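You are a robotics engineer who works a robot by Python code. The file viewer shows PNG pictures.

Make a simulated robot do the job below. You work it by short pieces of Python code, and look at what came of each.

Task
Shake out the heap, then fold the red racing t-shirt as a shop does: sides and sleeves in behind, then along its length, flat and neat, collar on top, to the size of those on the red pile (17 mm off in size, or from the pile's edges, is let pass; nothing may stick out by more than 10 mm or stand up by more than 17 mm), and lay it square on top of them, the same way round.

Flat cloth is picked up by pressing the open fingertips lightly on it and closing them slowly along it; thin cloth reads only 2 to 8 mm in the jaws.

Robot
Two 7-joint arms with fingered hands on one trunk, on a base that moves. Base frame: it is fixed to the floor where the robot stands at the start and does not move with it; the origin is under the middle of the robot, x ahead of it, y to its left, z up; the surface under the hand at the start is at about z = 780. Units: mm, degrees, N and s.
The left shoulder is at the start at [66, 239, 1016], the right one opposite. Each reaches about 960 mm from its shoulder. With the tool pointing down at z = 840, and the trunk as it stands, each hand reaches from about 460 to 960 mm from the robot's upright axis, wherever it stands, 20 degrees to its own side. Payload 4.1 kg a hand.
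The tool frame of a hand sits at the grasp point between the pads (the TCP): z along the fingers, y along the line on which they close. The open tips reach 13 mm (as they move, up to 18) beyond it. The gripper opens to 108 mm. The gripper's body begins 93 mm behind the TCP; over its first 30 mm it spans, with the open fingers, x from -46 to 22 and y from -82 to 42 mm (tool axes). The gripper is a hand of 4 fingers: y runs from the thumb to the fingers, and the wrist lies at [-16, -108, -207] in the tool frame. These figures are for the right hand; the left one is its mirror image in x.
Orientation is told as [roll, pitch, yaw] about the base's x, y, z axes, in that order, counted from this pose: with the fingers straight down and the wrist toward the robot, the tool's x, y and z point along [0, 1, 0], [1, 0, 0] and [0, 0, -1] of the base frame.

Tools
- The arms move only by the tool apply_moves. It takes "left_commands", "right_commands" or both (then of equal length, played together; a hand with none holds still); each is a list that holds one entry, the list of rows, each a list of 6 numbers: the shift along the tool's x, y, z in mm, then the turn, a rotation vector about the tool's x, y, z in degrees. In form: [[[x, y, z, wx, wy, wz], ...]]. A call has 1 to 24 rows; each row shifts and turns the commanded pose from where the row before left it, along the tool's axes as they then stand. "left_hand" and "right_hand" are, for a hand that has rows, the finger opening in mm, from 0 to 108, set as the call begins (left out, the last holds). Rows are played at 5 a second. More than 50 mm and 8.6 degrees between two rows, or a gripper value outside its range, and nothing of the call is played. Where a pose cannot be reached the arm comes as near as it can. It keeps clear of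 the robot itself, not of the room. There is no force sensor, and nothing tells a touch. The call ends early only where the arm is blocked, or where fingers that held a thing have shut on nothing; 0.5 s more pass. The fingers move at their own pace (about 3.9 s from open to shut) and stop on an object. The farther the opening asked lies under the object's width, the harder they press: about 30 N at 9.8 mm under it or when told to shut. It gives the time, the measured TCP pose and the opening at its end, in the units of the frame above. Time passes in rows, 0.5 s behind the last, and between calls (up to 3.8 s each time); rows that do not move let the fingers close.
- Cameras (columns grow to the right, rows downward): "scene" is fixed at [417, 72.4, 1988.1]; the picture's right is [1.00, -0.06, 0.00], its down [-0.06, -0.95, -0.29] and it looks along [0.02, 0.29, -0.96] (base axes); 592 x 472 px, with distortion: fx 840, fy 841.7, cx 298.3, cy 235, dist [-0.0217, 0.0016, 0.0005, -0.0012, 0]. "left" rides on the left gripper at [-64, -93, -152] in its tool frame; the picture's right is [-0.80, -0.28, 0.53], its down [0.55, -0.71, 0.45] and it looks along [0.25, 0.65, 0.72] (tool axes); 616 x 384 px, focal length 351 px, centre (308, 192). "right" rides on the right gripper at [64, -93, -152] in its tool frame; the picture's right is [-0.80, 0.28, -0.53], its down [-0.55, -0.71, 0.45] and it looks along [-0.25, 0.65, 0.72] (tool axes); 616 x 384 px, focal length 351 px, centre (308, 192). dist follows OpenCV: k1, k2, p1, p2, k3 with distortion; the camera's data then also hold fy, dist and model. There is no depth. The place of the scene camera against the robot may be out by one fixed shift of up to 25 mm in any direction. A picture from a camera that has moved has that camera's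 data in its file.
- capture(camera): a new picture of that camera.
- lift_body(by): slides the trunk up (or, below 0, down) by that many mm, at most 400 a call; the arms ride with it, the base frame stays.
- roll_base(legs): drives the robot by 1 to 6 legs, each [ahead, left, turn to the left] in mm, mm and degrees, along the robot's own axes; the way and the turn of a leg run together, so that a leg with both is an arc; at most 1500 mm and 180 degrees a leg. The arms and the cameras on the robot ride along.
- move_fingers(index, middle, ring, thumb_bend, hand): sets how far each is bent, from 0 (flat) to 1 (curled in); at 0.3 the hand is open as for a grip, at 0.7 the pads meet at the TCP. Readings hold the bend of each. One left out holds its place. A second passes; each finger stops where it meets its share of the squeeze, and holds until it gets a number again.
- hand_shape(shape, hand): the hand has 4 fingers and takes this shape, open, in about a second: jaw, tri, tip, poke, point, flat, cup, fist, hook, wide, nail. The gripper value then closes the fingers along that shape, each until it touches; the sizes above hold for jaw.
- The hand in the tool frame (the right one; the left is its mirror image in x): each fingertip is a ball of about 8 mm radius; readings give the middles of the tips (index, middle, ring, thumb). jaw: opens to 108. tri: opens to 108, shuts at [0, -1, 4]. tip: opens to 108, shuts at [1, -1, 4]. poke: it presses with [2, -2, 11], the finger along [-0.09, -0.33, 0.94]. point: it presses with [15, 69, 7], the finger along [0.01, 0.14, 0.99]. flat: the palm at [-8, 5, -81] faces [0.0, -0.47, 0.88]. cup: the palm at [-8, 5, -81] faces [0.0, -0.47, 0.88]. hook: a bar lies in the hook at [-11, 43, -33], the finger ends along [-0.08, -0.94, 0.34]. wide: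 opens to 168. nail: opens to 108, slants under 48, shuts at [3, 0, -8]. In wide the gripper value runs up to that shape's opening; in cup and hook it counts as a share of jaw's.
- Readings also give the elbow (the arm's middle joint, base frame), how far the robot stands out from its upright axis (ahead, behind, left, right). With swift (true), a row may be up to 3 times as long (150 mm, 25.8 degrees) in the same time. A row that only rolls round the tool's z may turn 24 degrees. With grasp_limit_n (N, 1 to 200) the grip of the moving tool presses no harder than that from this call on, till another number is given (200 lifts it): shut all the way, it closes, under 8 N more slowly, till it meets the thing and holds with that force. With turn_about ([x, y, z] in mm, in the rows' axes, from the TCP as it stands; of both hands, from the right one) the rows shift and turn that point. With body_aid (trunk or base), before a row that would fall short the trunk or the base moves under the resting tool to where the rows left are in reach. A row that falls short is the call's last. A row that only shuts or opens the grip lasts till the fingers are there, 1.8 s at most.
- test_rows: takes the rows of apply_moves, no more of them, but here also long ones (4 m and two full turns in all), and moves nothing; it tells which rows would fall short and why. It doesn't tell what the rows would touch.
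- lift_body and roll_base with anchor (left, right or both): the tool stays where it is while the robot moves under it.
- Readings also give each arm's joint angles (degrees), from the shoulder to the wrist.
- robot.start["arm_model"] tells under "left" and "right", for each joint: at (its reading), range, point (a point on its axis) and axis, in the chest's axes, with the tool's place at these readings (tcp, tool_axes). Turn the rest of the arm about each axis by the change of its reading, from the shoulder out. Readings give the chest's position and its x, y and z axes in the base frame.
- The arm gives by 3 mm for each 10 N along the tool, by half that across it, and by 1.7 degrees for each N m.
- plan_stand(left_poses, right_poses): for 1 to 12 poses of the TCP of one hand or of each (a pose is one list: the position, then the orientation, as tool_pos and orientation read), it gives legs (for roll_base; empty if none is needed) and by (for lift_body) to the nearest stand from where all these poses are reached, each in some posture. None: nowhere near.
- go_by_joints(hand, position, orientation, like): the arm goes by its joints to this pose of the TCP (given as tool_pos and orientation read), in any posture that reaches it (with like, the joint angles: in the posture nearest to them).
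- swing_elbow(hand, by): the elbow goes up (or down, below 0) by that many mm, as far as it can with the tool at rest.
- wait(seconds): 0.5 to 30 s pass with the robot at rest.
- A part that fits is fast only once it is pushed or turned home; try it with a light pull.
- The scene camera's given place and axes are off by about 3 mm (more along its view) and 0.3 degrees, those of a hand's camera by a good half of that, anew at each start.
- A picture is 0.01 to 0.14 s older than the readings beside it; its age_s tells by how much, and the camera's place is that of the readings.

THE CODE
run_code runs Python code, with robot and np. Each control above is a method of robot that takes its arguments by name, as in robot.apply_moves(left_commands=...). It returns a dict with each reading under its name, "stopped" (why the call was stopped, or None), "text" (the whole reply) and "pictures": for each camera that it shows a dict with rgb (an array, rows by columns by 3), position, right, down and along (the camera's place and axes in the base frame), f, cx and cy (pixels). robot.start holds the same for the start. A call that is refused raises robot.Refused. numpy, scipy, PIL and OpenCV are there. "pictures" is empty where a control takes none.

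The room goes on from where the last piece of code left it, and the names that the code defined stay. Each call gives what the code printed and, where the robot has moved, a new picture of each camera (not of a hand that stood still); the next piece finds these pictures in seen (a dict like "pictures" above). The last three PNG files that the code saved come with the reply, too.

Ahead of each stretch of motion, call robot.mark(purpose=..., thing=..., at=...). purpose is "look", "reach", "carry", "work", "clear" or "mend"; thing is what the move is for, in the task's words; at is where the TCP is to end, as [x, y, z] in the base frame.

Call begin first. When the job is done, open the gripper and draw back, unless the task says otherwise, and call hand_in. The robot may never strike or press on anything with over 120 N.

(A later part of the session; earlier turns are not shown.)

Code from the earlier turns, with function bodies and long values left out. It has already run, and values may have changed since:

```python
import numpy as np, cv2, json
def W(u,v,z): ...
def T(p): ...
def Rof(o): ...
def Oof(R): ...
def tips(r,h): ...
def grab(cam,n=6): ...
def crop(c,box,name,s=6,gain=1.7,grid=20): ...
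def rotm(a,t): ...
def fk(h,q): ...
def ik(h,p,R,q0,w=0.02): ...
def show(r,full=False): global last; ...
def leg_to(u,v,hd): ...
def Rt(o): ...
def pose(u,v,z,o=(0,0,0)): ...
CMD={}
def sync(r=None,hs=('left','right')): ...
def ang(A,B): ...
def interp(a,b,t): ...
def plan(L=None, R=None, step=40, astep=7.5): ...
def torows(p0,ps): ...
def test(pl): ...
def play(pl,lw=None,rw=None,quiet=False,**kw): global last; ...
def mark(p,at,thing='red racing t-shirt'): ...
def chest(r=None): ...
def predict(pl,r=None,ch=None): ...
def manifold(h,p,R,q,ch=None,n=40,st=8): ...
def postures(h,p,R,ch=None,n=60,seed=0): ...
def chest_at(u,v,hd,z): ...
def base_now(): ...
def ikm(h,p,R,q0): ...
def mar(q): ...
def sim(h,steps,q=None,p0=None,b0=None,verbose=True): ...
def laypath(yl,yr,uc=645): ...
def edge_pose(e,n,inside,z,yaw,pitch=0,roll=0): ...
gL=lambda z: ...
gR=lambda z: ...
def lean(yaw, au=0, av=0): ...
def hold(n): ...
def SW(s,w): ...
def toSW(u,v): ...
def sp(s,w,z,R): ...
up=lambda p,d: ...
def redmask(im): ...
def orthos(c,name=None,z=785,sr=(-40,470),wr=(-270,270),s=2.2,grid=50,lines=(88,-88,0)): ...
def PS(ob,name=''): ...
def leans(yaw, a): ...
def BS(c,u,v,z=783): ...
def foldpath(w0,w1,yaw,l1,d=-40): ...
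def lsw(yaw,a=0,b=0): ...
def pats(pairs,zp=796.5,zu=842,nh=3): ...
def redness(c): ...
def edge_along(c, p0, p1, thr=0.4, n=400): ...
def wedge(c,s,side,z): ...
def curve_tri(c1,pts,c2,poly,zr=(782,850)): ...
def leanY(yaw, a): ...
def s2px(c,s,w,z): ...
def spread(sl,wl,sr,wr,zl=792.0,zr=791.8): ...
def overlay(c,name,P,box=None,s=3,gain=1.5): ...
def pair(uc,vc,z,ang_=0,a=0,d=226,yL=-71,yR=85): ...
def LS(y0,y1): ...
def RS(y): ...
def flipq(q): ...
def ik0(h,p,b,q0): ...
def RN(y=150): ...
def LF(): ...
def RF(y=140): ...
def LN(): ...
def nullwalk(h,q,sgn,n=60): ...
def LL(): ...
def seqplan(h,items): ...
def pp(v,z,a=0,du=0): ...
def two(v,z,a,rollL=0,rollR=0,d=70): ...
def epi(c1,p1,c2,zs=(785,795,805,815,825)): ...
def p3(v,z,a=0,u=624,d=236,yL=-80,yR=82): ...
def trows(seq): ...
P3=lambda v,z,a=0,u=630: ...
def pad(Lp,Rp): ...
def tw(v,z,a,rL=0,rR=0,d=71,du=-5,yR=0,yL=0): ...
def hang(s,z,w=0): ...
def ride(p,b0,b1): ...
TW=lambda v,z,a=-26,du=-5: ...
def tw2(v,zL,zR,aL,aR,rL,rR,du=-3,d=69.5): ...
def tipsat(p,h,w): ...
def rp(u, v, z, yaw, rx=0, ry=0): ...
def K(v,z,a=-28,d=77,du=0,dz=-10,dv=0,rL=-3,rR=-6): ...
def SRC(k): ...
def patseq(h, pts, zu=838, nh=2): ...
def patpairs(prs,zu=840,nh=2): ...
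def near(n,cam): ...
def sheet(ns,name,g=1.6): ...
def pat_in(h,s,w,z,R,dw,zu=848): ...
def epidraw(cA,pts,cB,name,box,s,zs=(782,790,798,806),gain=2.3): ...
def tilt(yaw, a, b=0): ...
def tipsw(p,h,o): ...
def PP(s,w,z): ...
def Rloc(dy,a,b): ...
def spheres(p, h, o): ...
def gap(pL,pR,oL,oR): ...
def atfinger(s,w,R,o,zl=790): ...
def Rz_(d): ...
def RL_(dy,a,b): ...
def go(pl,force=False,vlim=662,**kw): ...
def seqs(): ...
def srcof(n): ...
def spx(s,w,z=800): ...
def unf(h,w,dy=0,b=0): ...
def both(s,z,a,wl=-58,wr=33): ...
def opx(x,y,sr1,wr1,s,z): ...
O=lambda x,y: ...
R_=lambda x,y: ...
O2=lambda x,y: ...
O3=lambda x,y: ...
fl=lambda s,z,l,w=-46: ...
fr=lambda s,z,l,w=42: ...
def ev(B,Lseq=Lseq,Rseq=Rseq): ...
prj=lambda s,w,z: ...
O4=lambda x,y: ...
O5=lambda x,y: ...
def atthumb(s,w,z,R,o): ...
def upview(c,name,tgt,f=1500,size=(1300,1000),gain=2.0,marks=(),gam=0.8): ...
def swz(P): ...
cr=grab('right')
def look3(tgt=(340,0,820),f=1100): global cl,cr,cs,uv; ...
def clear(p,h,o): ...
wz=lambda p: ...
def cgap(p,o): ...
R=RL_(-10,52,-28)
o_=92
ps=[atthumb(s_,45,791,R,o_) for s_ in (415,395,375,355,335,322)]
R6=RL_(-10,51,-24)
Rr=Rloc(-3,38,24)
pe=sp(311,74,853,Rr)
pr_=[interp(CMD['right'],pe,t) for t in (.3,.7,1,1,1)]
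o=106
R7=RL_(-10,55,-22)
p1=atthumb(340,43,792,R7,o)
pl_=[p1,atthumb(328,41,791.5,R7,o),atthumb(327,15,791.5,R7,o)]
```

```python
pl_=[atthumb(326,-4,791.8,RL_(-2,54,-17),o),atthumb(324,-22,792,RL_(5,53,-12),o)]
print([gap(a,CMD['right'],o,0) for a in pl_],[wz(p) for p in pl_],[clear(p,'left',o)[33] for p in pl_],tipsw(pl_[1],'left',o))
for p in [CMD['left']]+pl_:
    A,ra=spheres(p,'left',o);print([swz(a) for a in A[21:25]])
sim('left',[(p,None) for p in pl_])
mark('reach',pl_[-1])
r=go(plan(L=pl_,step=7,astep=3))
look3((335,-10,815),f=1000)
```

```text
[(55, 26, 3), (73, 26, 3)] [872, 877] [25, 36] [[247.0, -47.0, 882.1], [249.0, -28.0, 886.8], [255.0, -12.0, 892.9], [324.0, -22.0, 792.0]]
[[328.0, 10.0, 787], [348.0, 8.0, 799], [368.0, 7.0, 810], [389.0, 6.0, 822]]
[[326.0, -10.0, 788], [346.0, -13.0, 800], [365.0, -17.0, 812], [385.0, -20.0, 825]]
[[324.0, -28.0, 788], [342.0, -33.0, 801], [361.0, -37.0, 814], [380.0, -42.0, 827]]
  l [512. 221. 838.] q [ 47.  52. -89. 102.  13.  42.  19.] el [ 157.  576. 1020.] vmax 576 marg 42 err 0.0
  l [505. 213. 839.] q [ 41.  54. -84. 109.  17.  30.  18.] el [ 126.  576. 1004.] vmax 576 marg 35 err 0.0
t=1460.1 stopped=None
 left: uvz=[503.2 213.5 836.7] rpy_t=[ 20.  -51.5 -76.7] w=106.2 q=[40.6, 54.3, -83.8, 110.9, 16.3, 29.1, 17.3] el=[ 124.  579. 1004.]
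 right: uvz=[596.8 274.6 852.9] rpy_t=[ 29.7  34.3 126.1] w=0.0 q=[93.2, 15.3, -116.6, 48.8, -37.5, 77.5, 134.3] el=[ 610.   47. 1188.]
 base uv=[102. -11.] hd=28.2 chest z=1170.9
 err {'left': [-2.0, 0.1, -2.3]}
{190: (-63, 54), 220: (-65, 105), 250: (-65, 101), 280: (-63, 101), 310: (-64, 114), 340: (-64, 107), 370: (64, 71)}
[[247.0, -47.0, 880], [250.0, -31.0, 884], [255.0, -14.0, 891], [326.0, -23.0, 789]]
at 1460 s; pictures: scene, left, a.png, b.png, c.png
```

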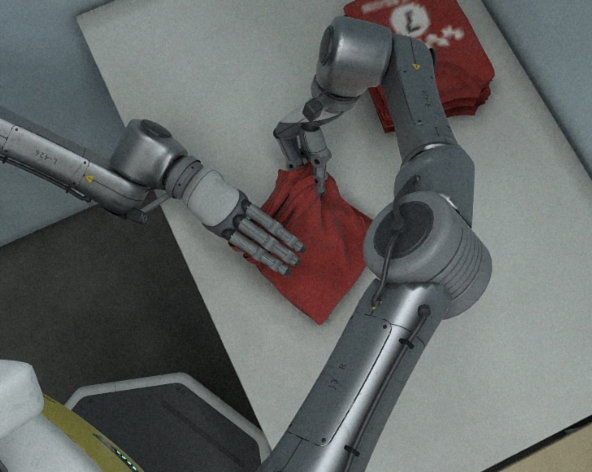

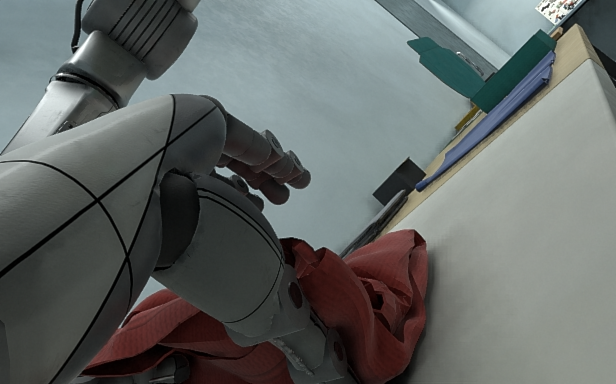

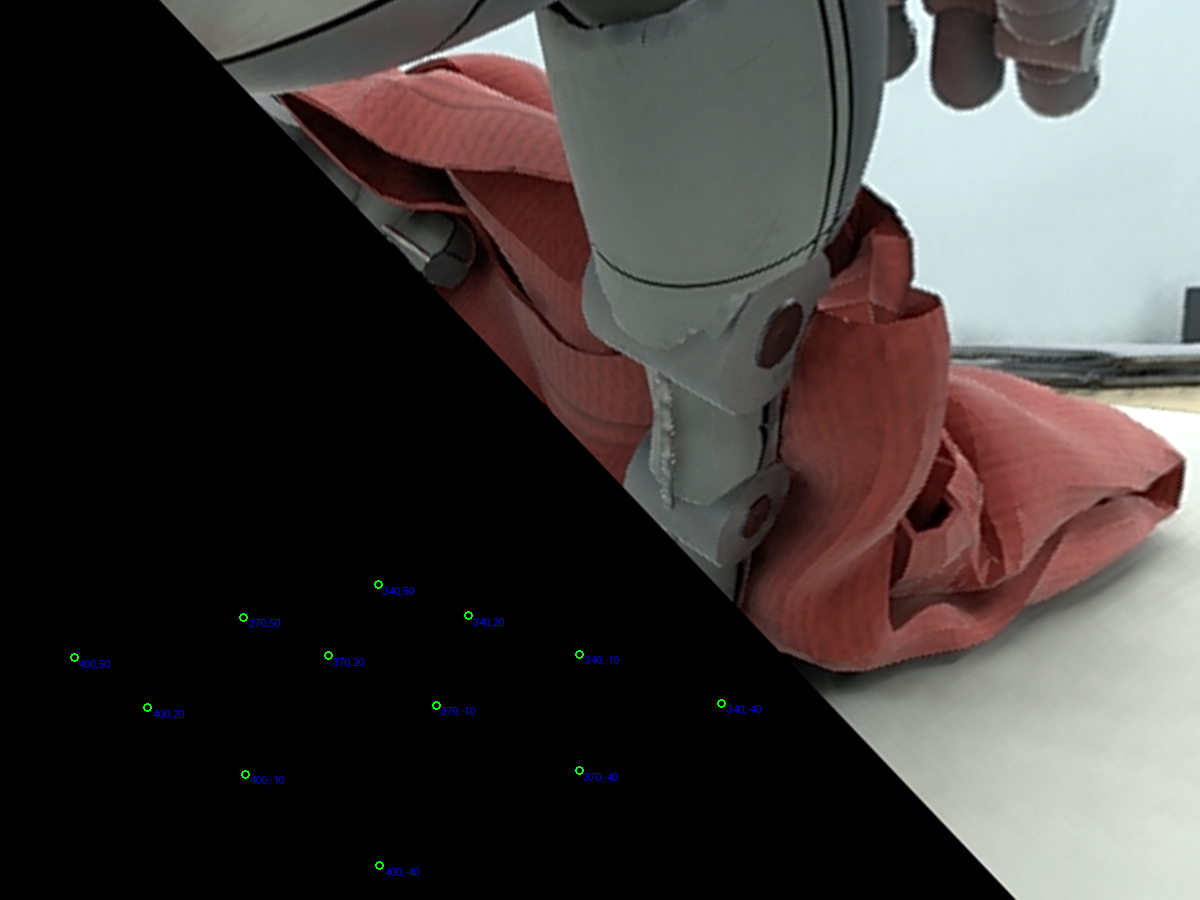

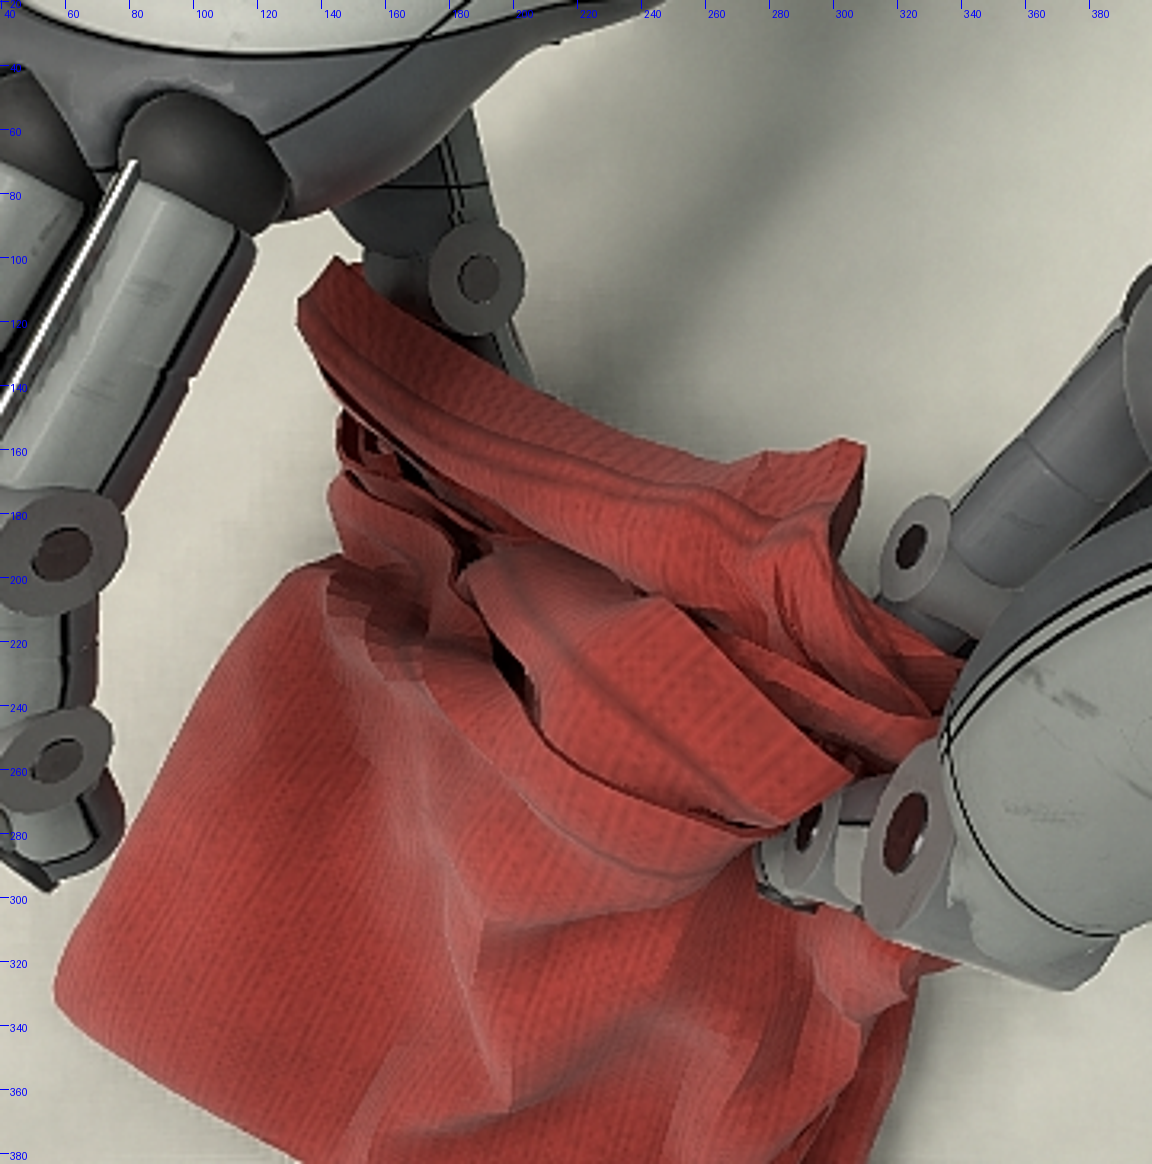

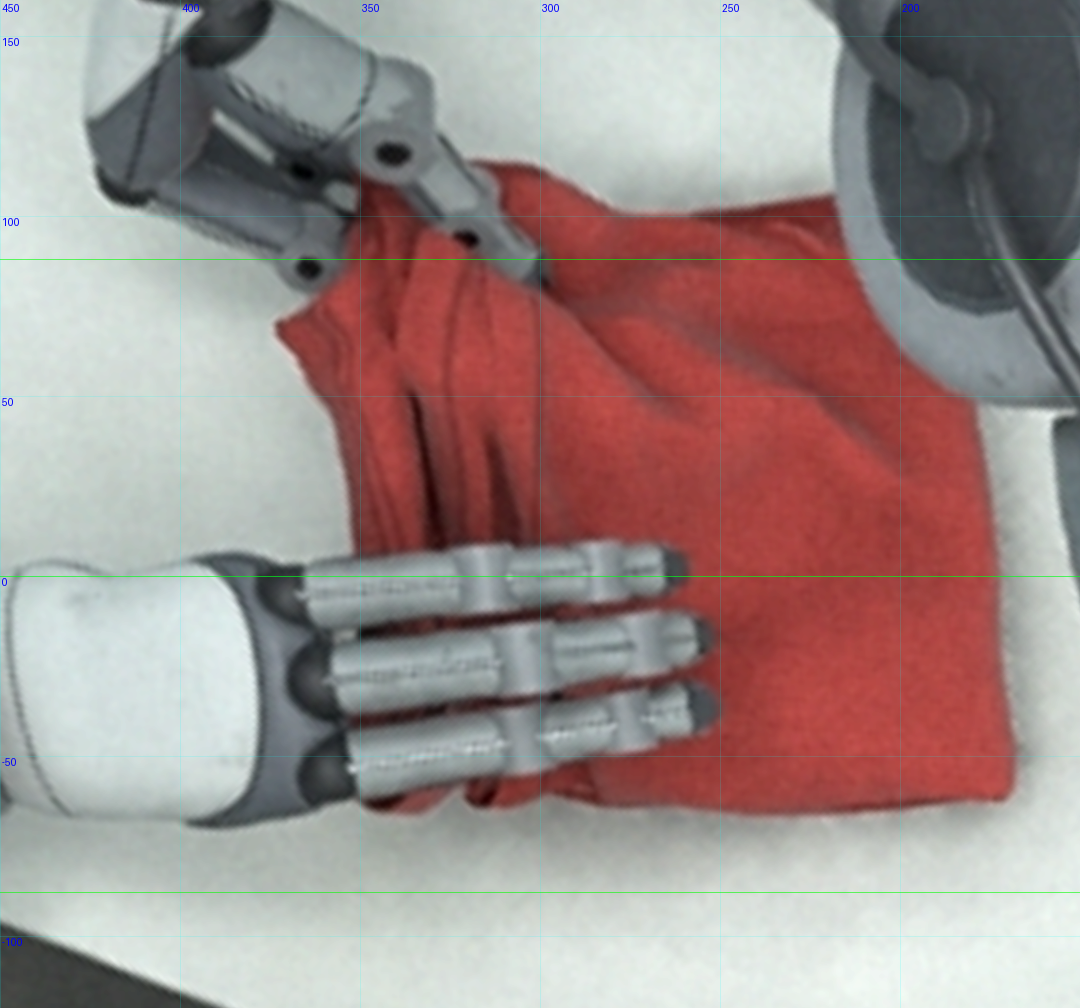

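```python
o=70;R8=RL_(-6,53,-14)
p1=atthumb(325,-26,794,R8,o)
print(wz(p1),clear(p1,'left',o),tipsw(p1,'left',o));A,ra=spheres(p1,'left',o);print([swz(a) for a in A[21:25]])
pl={'left':[interp(CMD['left'],p1,(j+1)/7) for j in range(7)]}
mark('reach',p1)
r=go(pl,lw=o)
look3((335,-15,815),f=1000)
```

```text
866 {22: 8, 23: 14, 24: 21, 25: 36, 26: 50, 31: 52, 32: 30, 33: 22} [[275.0, -58.0, 856.5], [273.0, -40.0, 861.6], [276.0, -23.0, 868.2], [325.0, -26.0, 794.0]]
[[325.0, -30.0, 792], [347.0, -30.0, 801], [369.0, -30.0, 810], [391.0, -30.0, 820]]
t=1462.3 stopped=None
 left: uvz=[493.5 224.1 825.4] rpy_t=[ 22.9 -51.4 -89.8] w=67.7 q=[48.4, 53.2, -92.4, 101.5, 10.9, 44.6, 21.7] el=[ 160.  581. 1028.]
 right: uvz=[596.9 274.8 852.8] rpy_t=[ 29.7  34.3 126.1] w=0.0 q=[93.3, 15.4, -116.6, 48.9, -37.6, 77.5, 134.3] el=[ 610.   47. 1189.]
 base uv=[102. -11.] hd=28.2 chest z=1170.9
 err {'left': [-1.0, -0.2, -2.4]}
{190: (-63, 54), 220: (-66, 105), 250: (-66, 101), 280: (-65, 101), 310: (-25, 114), 340: (0, 107), 370: (68, 73)}
[[275.0, -58.0, 854], [274.0, -41.0, 859], [275.0, -23.0, 866], [325.0, -26.0, 791]]
at 1463 s; pictures: scene, left, a.png, b.png, c.png
```

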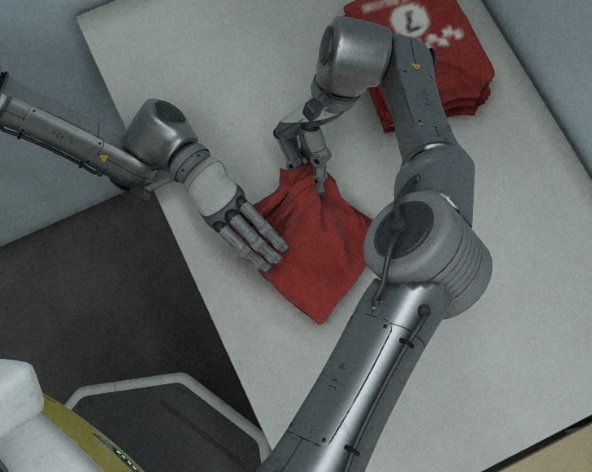

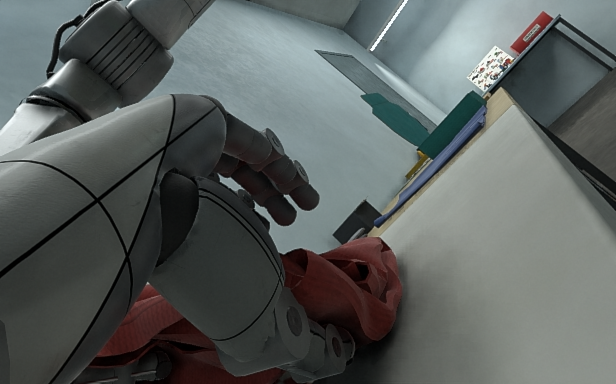

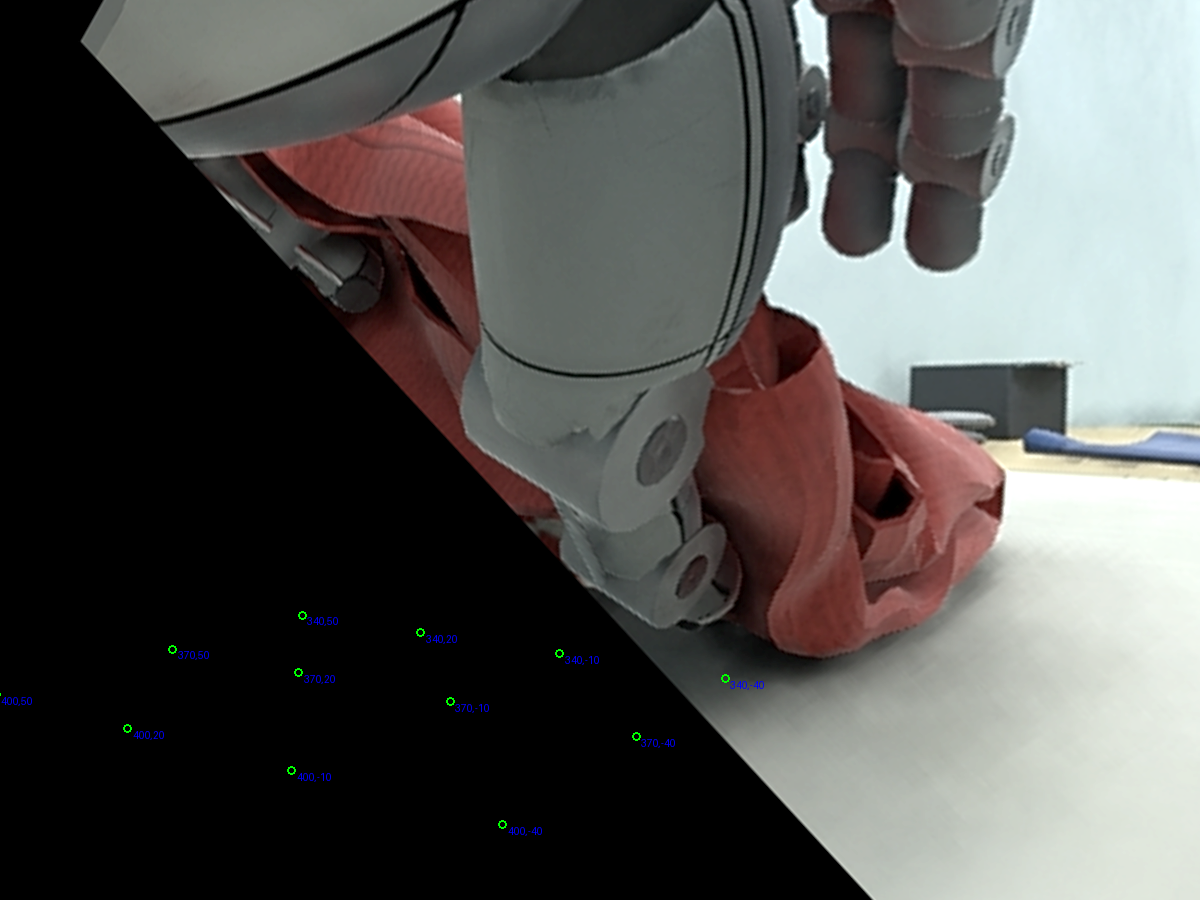

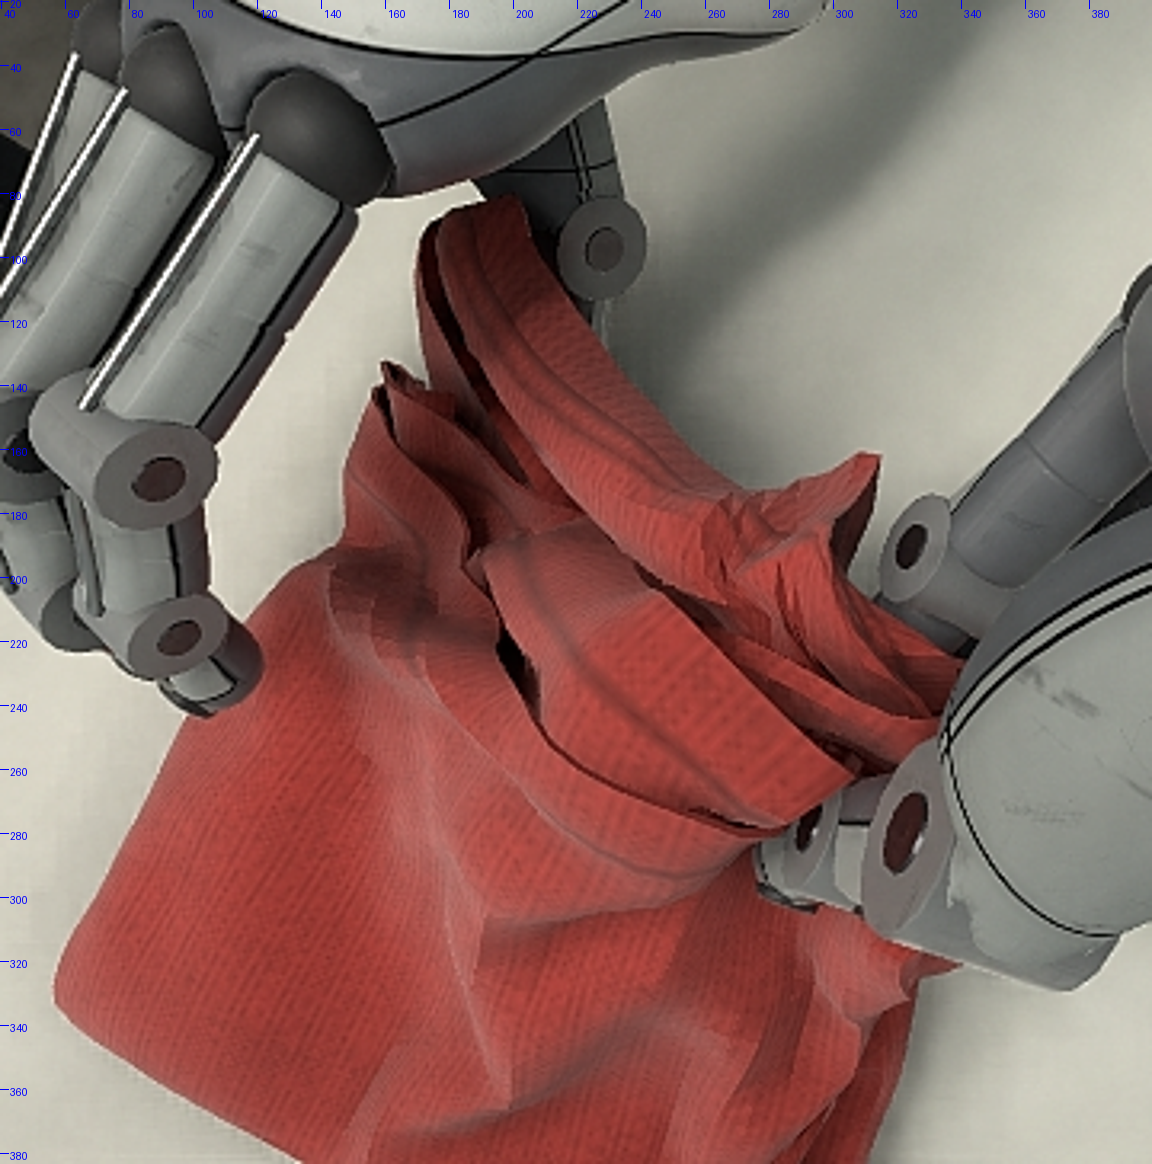

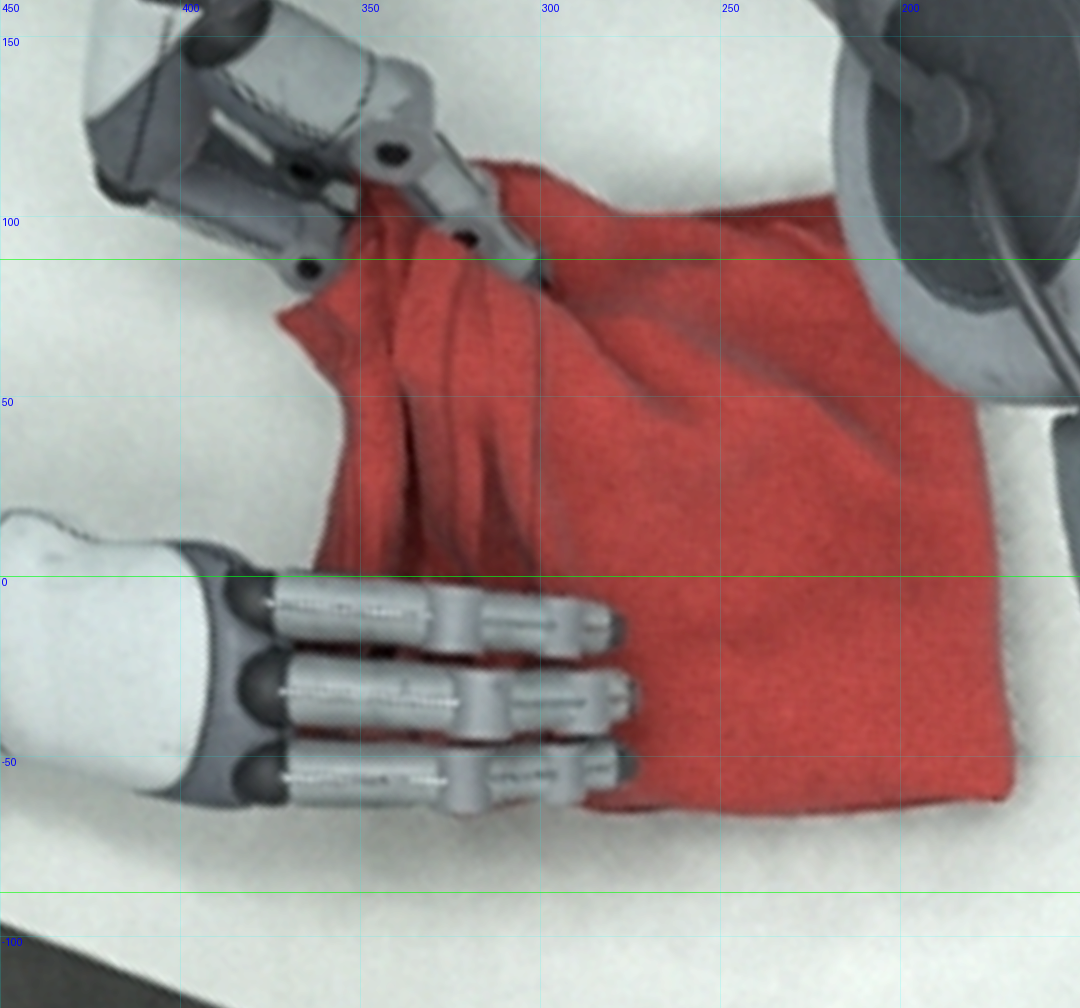

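```python
print([BS(cr,*p,818) for p in [(156,141),(170,165),(187,190),(195,222)]])
R9=RL_(-6,51,-14)
p1=atthumb(311,-30,814,R9,0)
print(wz(p1),swz(CMD['left'][0]),swz(p1[0]),clear(p1,'left',0),tipsw(p1,'left',0))
pl={'left':[interp(CMD['left'],p1,min(1,(j+1)/8)) for j in range(15)]}
mark('reach',p1)
r=go(pl,lw=0);o=0
print(r['left_fingertips'],r['left_bend'])
look3((335,-15,815),f=1000)
```

```text
[array([328., -60.]), array([318., -41.]), array([310., -21.]), array([295.,  -4.])]
869 [302.0, -40.0, 828] [308.0, -31.0, 823] {22: 24, 23: 25, 24: 26, 25: 35, 26: 49, 31: 52, 32: 33, 33: 23} [[300.0, -41.0, 824.4], [299.0, -23.0, 829.0], [302.0, -6.0, 835.8], [311.0, -30.0, 814.0]]
t=1466.3 stopped=None
 left: uvz=[500.  233.2 820.5] rpy_t=[ 21.9 -49.4 -88.6] w=0.0 q=[50.4, 53.5, -94.1, 100.7, 11.8, 43.9, 21.7] el=[ 167.  584. 1037.]
 right: uvz=[596.9 274.8 852.7] rpy_t=[ 29.7  34.3 126.1] w=0.0 q=[93.3, 15.4, -116.6, 48.9, -37.6, 77.4, 134.3] el=[ 610.   47. 1189.]
 base uv=[102. -11.] hd=28.2 chest z=1170.7
 err {'left': [-0.7, 0.1, -2.4]}
[[-9.1, 2.7, 3.8], [7.1, 4.8, 5.1], [27.9, 4.3, 0.9], [-0.7, -16.3, 4.0]] [0.7, 0.7, 0.71, 0.67]
{190: (-63, 54), 220: (-66, 105), 250: (-66, 101), 280: (-64, 101), 310: (-64, 114), 340: (-55, 107), 370: (68, 74)}
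[[304.0, -41.0, 818], [301.0, -25.0, 823], [304.0, -5.0, 830], [315.0, -28.0, 806]]
at 1466 s; pictures: scene, left, a.png, b.png, c.png
```

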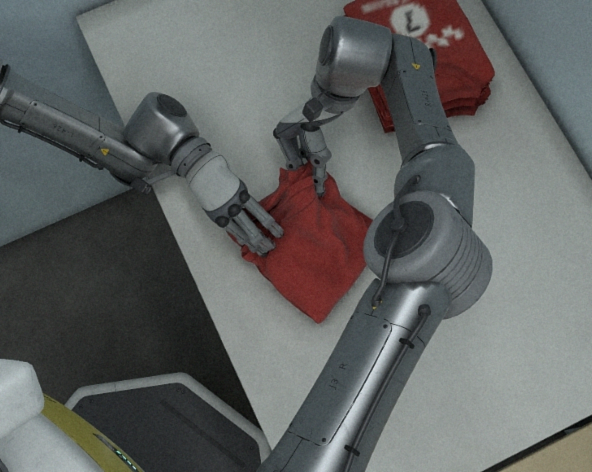

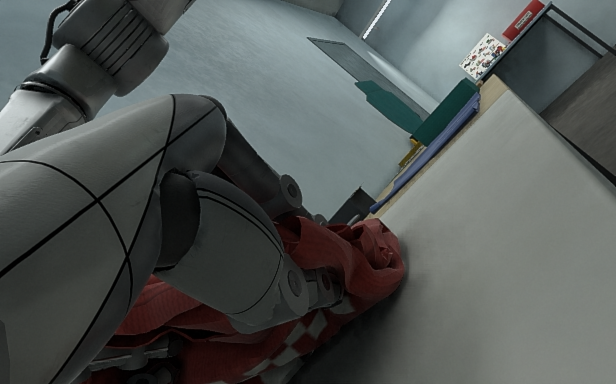

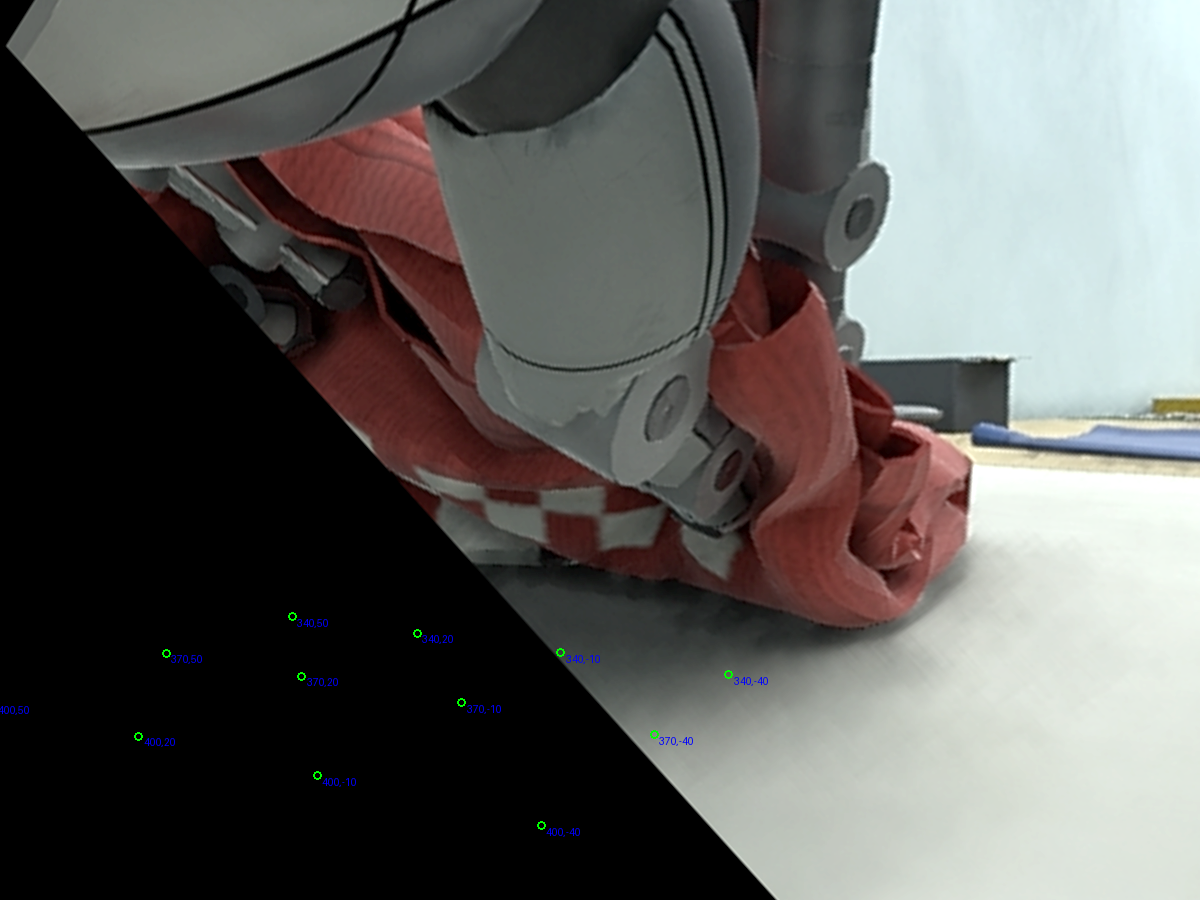

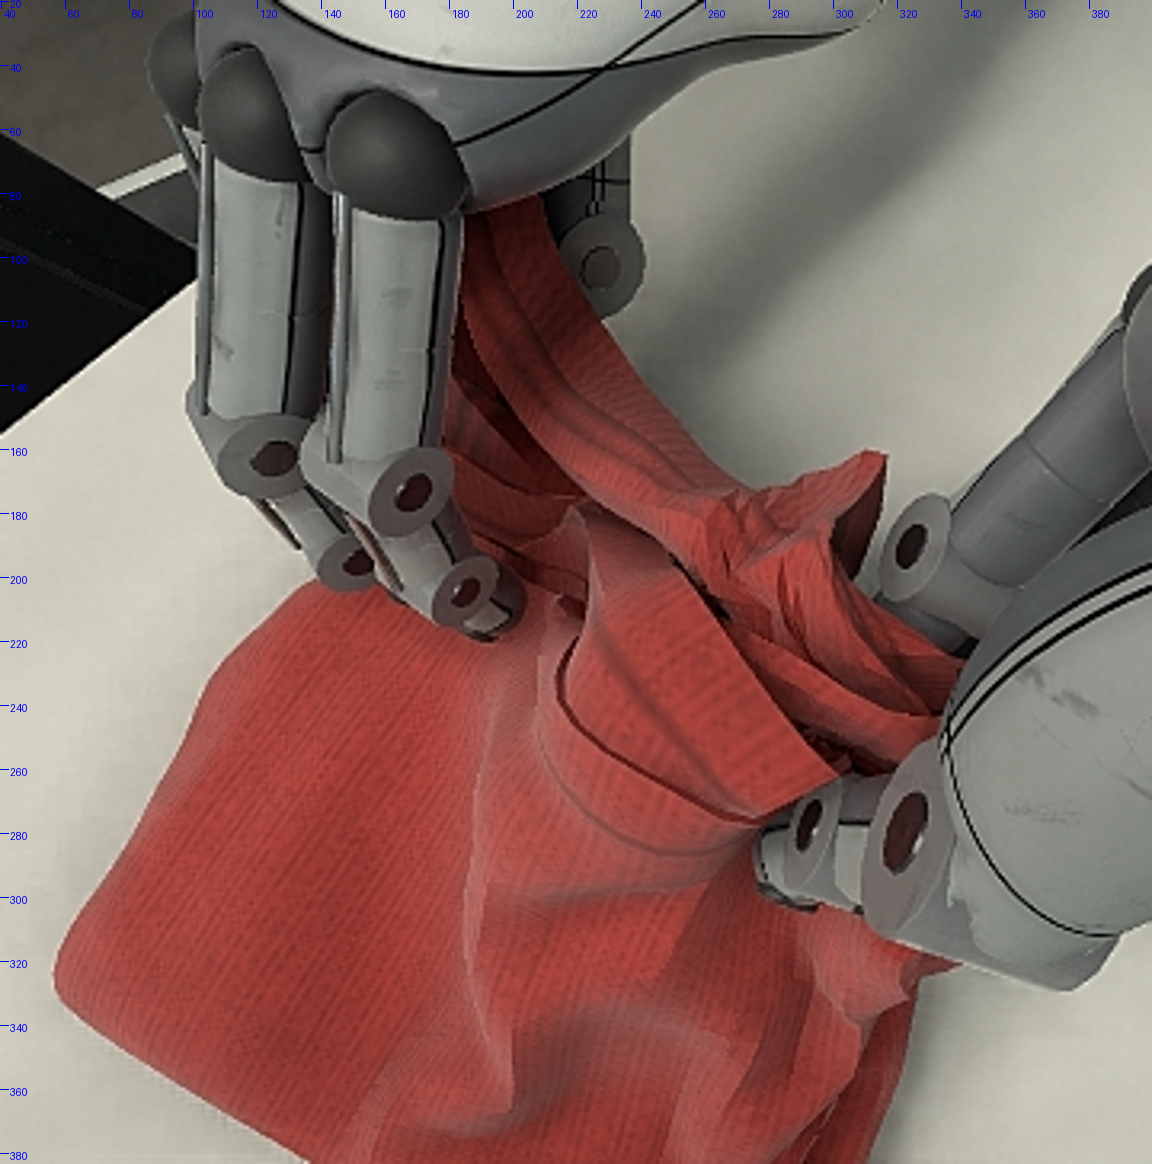

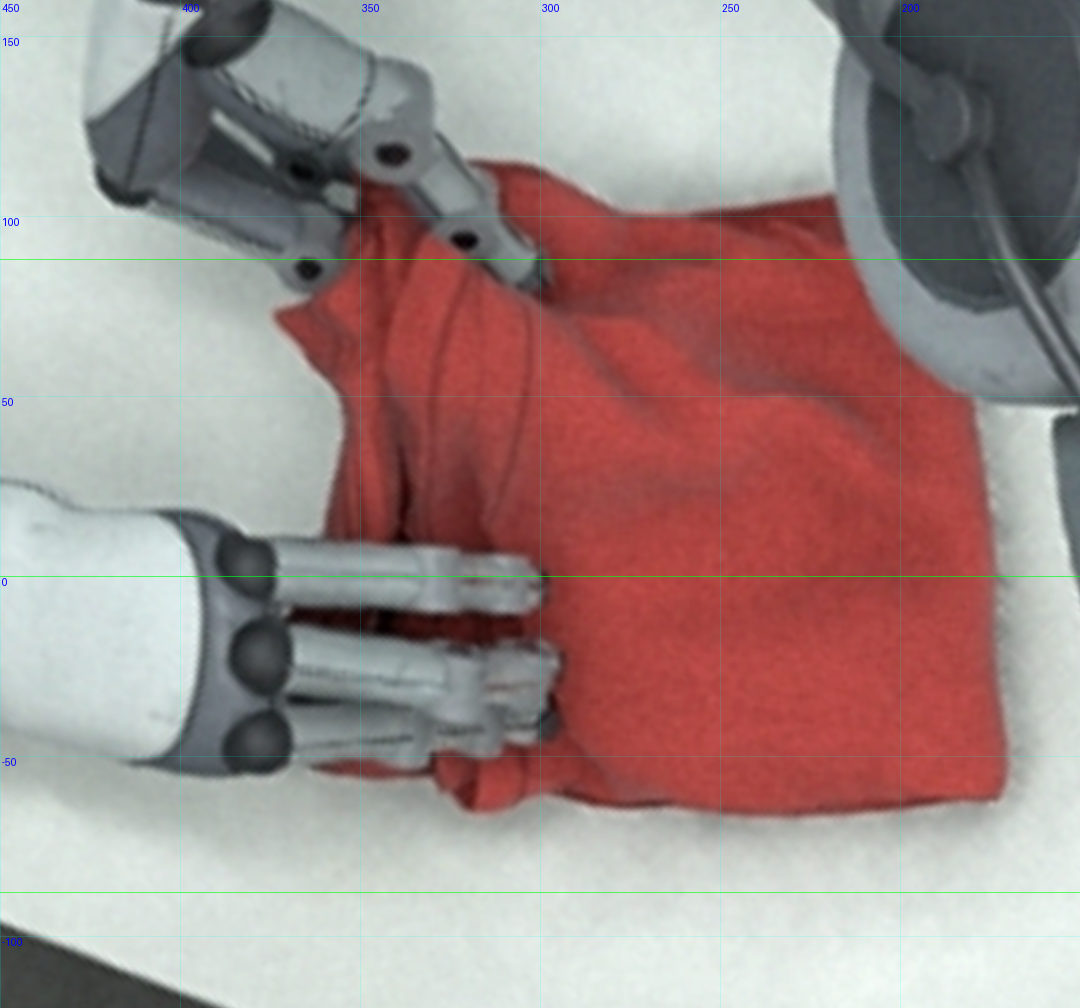

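```python
bn=base_now();print(bn)
S=[ # s, z, leanL, leanR, rollL, rollR, dy, wL, wR
 (306,850,46,36,-10,17,-4,-37,76),
 (290,882,36,27,-6,9,-2,-38,75),
 (262,910,24,16,-4,3,0,-38,74),
 (232,932,12,6,-3,-2,0,-38,74),
 (214,960,2,-2,-3,-5,0,-38,74),
 (210,1000,-6,-8,-4,-7,0,-38,74)]
Lw=[sp(s,wl,z,RL_(dy-3*i/5,aL,bL)) for i,(s,z,aL,aR,bL,bR,dy,wl,wr) in enumerate(S)]
Rw=[sp(s+1,wr,z+(10 if i==0 else 0),Rloc(dy*.5,aR,bR)) for i,(s,z,aL,aR,bL,bR,dy,wl,wr) in enumerate(S)]
print([gap(a,b,0,0) for a,b in zip(Lw,Rw)],[round(float(np.linalg.norm(a[0]-b[0]))) for a,b in zip(Lw,Rw)])
qL,_=sim('left',[(p,None) for p in Lw]);qR,_=sim('right',[(p,None) for p in Rw])
for b in [(107,210,22,1235),(107,210,22,1200),(107,190,22,1200),(107,210,22,1170)]:
  for af in (-30,-42):
    TW2=lambda v,z,a,du=-3:tw(v,z,a,-6,-10,d=56,du=du)
    P=[TW2(480,1020,-20,-20),TW2(575,1000,-22),TW2(573,950,-24),TW2(530,936,-26),TW2(480,915,-28),TW2(440,893,(af-28)/2),TW2(410,877,af),TW2(378,864,af),TW2(290,866,af)]
    print(b,af,[gap(*p,0,0)[0] for p in P])
    for i,(h,q,pe) in enumerate((('left',qL,Lw[-1]),('right',qR,Rw[-1]))):
        p1=ride(pe,bn,b)
        q_,res=sim(h,[(p[i],None) for p in P],q=q,p0=p1,b0=b,verbose=False)
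        print('  ',h,T(p1[0]).round(0),[(round(float(e),1),round(float(v)),round(float(m))) for e,v,m in res])
```

```text
[ 101.61336045  -10.63978277   28.2        1170.7       ]
[(57, 14, 0), (57, 14, 0), (51, 28, 27), (39, 28, 27), (32, 28, 27), (30, 28, 27)] [113, 113, 112, 112, 112, 112]
  l [496. 229. 850.] q [ 54.  57. -94. 108.  13.  35.  28.] el [ 160.  594. 1068.] vmax 594 marg 36 err 0.0
  l [501. 214. 882.] q [ 64.  59. -99. 117.  14.  20.  37.] el [ 182.  601. 1121.] vmax 601 marg 27 err 0.0
  l [511. 188. 910.] q [  80.   57. -107.  124.   17.    5.   47.] el [ 233.  587. 1193.] vmax 587 marg 20 err 0.0
  l [522. 160. 932.] q [  99.   49. -117.  126.   25.   -2.   54.] el [ 296.  535. 1286.] vmax 535 marg 18 err 0.0
  l [529. 143. 960.] q [ 116.   40. -126.  125.   32.   -0.   60.] el [ 326.  460. 1379.] vmax 460 marg 19 err 0.0
  l [ 530.  139. 1000.] q [ 133.   33. -134.  124.   36.    7.   67.] el [ 317.  375. 1461.] vmax 375 marg 13 err 0.0
  r [601. 271. 860.] q [  96.   19. -117.   56.  -42.   69.  137.] el [ 616.   32. 1215.] vmax 32 marg 30 err 0.0
  r [606. 256. 882.] q [  99.   30. -114.   74.  -47.   55.  142.] el [ 640.  -26. 1259.] vmax -26 marg 30 err 0.0
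  r [615. 230. 910.] q [ 100.   42. -111.   88.  -52.   43.  141.] el [ 658. -104. 1282.] vmax -104 marg 31 err 0.0
  r [626. 202. 932.] q [  97.   53. -108.   97.  -55.   34.  137.] el [ 665. -181. 1281.] vmax -181 marg 35 err 0.0
  r [632. 185. 960.] q [  92.   62. -102.  102.  -53.   31.  130.] el [ 661. -238. 1271.] vmax -238 marg 42 err 0.0
  r [ 634.  181. 1000.] q [ 90.  66. -97. 105. -49.  31. 125.] el [ 654. -271. 1268.] vmax -271 marg 39 err 0.0
(107, 210, 22, 1235) -30 [29, 29, 29, 29, 29, 29, 29, 29, 29]
   left [ 549.  313. 1064.] [(0.0, 553, 0), (0.0, 581, 0), (0.0, 575, 0), (0.0, 556, 1), (0.0, 526, 0), (0.0, 501, 0), (0.0, 480, 0), (0.0, 460, 0), (1.3, 432, 0)]
   right [ 657.  343. 1064.] [(0.0, 43, 45), (0.3, 198, 13), (1.2, 201, 0), (0.0, 148, 15), (0.0, 95, 21), (0.0, 61, 24), (0.0, 38, 25), (0.0, 16, 24), (0.0, -18, 23)]
(107, 210, 22, 1235) -42 [29, 29, 29, 29, 29, 29, 29, 29, 29]
   left [ 549.  313. 1064.] [(0.0, 553, 0), (0.0, 581, 0), (0.0, 575, 0), (0.0, 556, 1), (0.0, 526, 0), (0.0, 485, 0), (0.0, 446, 0), (0.8, 417, 0), (13.8, 394, 0)]
   right [ 657.  343. 1064.] [(0.0, 43, 45), (0.3, 198, 13), (1.2, 201, 0), (0.0, 148, 15), (0.0, 95, 21), (0.0, 55, 26), (0.0, 34, 29), (0.0, 14, 28), (0.0, -20, 27)]
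(107, 210, 22, 1200) -30 [29, 29, 29, 29, 29, 29, 29, 29, 29]
   left [ 549.  313. 1029.] [(0.0, 551, 0), (0.0, 580, 0), (0.0, 577, 0), (0.0, 557, 1), (0.0, 527, 0), (0.0, 502, 0), (0.0, 482, 0), (0.0, 462, 0), (0.0, 435, 0)]
   right [ 657.  343. 1029.] [(0.0, 40, 45), (0.1, 201, 10), (0.2, 197, 11), (0.1, 117, 31), (0.0, 56, 42), (0.0, 18, 47), (0.0, -7, 49), (0.0, -32, 52), (0.0, -70, 56)]
(107, 210, 22, 1200) -42 [29, 29, 29, 29, 29, 29, 29, 29, 29]
   left [ 549.  313. 1029.] [(0.0, 551, 0), (0.0, 580, 0), (0.0, 577, 0), (0.0, 557, 1), (0.0, 527, 0), (0.0, 487, 0), (0.0, 449, 0), (0.0, 428, 0), (8.1, 393, 0)]
   right [ 657.  343. 1029.] [(0.0, 40, 45), (0.1, 201, 10), (0.2, 197, 11), (0.1, 117, 31), (0.0, 56, 42), (0.0, 17, 46), (0.0, -1, 45), (0.0, -24, 47), (0.0, -62, 51)]
(107, 190, 22, 1200) -30 [29, 29, 29, 29, 29, 29, 29, 29, 29]
   left [ 549.  293. 1029.] [(0.0, 540, 0), (0.0, 566, 0), (0.0, 563, 0), (0.0, 546, 1), (0.0, 519, 1), (0.0, 495, 1), (0.0, 474, 0), (0.0, 455, 0), (0.0, 428, 0)]
   right [ 657.  323. 1029.] [(0.0, 41, 45), (1.4, 193, 0), (4.2, 191, 0), (0.0, 139, 15), (0.0, 82, 23), (0.0, 44, 26), (0.0, 19, 27), (0.0, -5, 28), (0.0, -41, 26)]
(107, 190, 22, 1200) -42 [29, 29, 29, 29, 29, 29, 29, 29, 29]
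   left [ 549.  293. 1029.] [(0.0, 540, 0), (0.0, 566, 0), (0.0, 563, 0), (0.0, 546, 1), (0.0, 519, 1), (0.0, 479, 0), (0.0, 442, 0), (0.0, 421, 0), (3.4, 393, 0)]
   right [ 657.  323. 1029.] [(0.0, 41, 45), (1.4, 193, 0), (4.2, 191, 0), (0.0, 139, 15), (0.0, 82, 23), (0.0, 36, 30), (0.0, 11, 33), (0.0, -11, 32), (0.0, -46, 31)]
(107, 210, 22, 1170) -30 [29, 29, 29, 29, 29, 29, 29, 29, 29]
   left [549. 313. 999.] [(0.0, 550, 0), (0.0, 579, 0), (0.0, 577, 0), (0.0, 557, 1), (0.0, 528, 1), (0.0, 503, 0), (0.0, 482, 0), (0.0, 463, 0), (0.0, 436, 0)]
   right [657. 343. 999.] [(0.0, 39, 45), (0.0, 190, 14), (0.0, 198, 10), (0.0, 111, 33), (0.0, 50, 43), (0.0, 12, 48), (0.0, -14, 51), (0.0, -40, 53), (0.0, -77, 58)]
(107, 210, 22, 1170) -42 [29, 29, 29, 29, 29, 29, 29, 29, 29]
   left [549. 313. 999.] [(0.0, 550, 0), (0.0, 579, 0), (0.0, 577, 0), (0.0, 557, 1), (0.0, 528, 1), (0.0, 487, 0), (0.0, 450, 0), (0.0, 430, 0), (4.2, 401, 0)]
   right [657. 343. 999.] [(0.0, 39, 45), (0.0, 190, 14), (0.0, 198, 10), (0.0, 111, 33), (0.0, 50, 43), (0.0, 10, 48), (0.0, -9, 48), (0.0, -33, 49), (0.0, -70, 54)]
at 1466 s; pictures: none, as the robot has not moved
```

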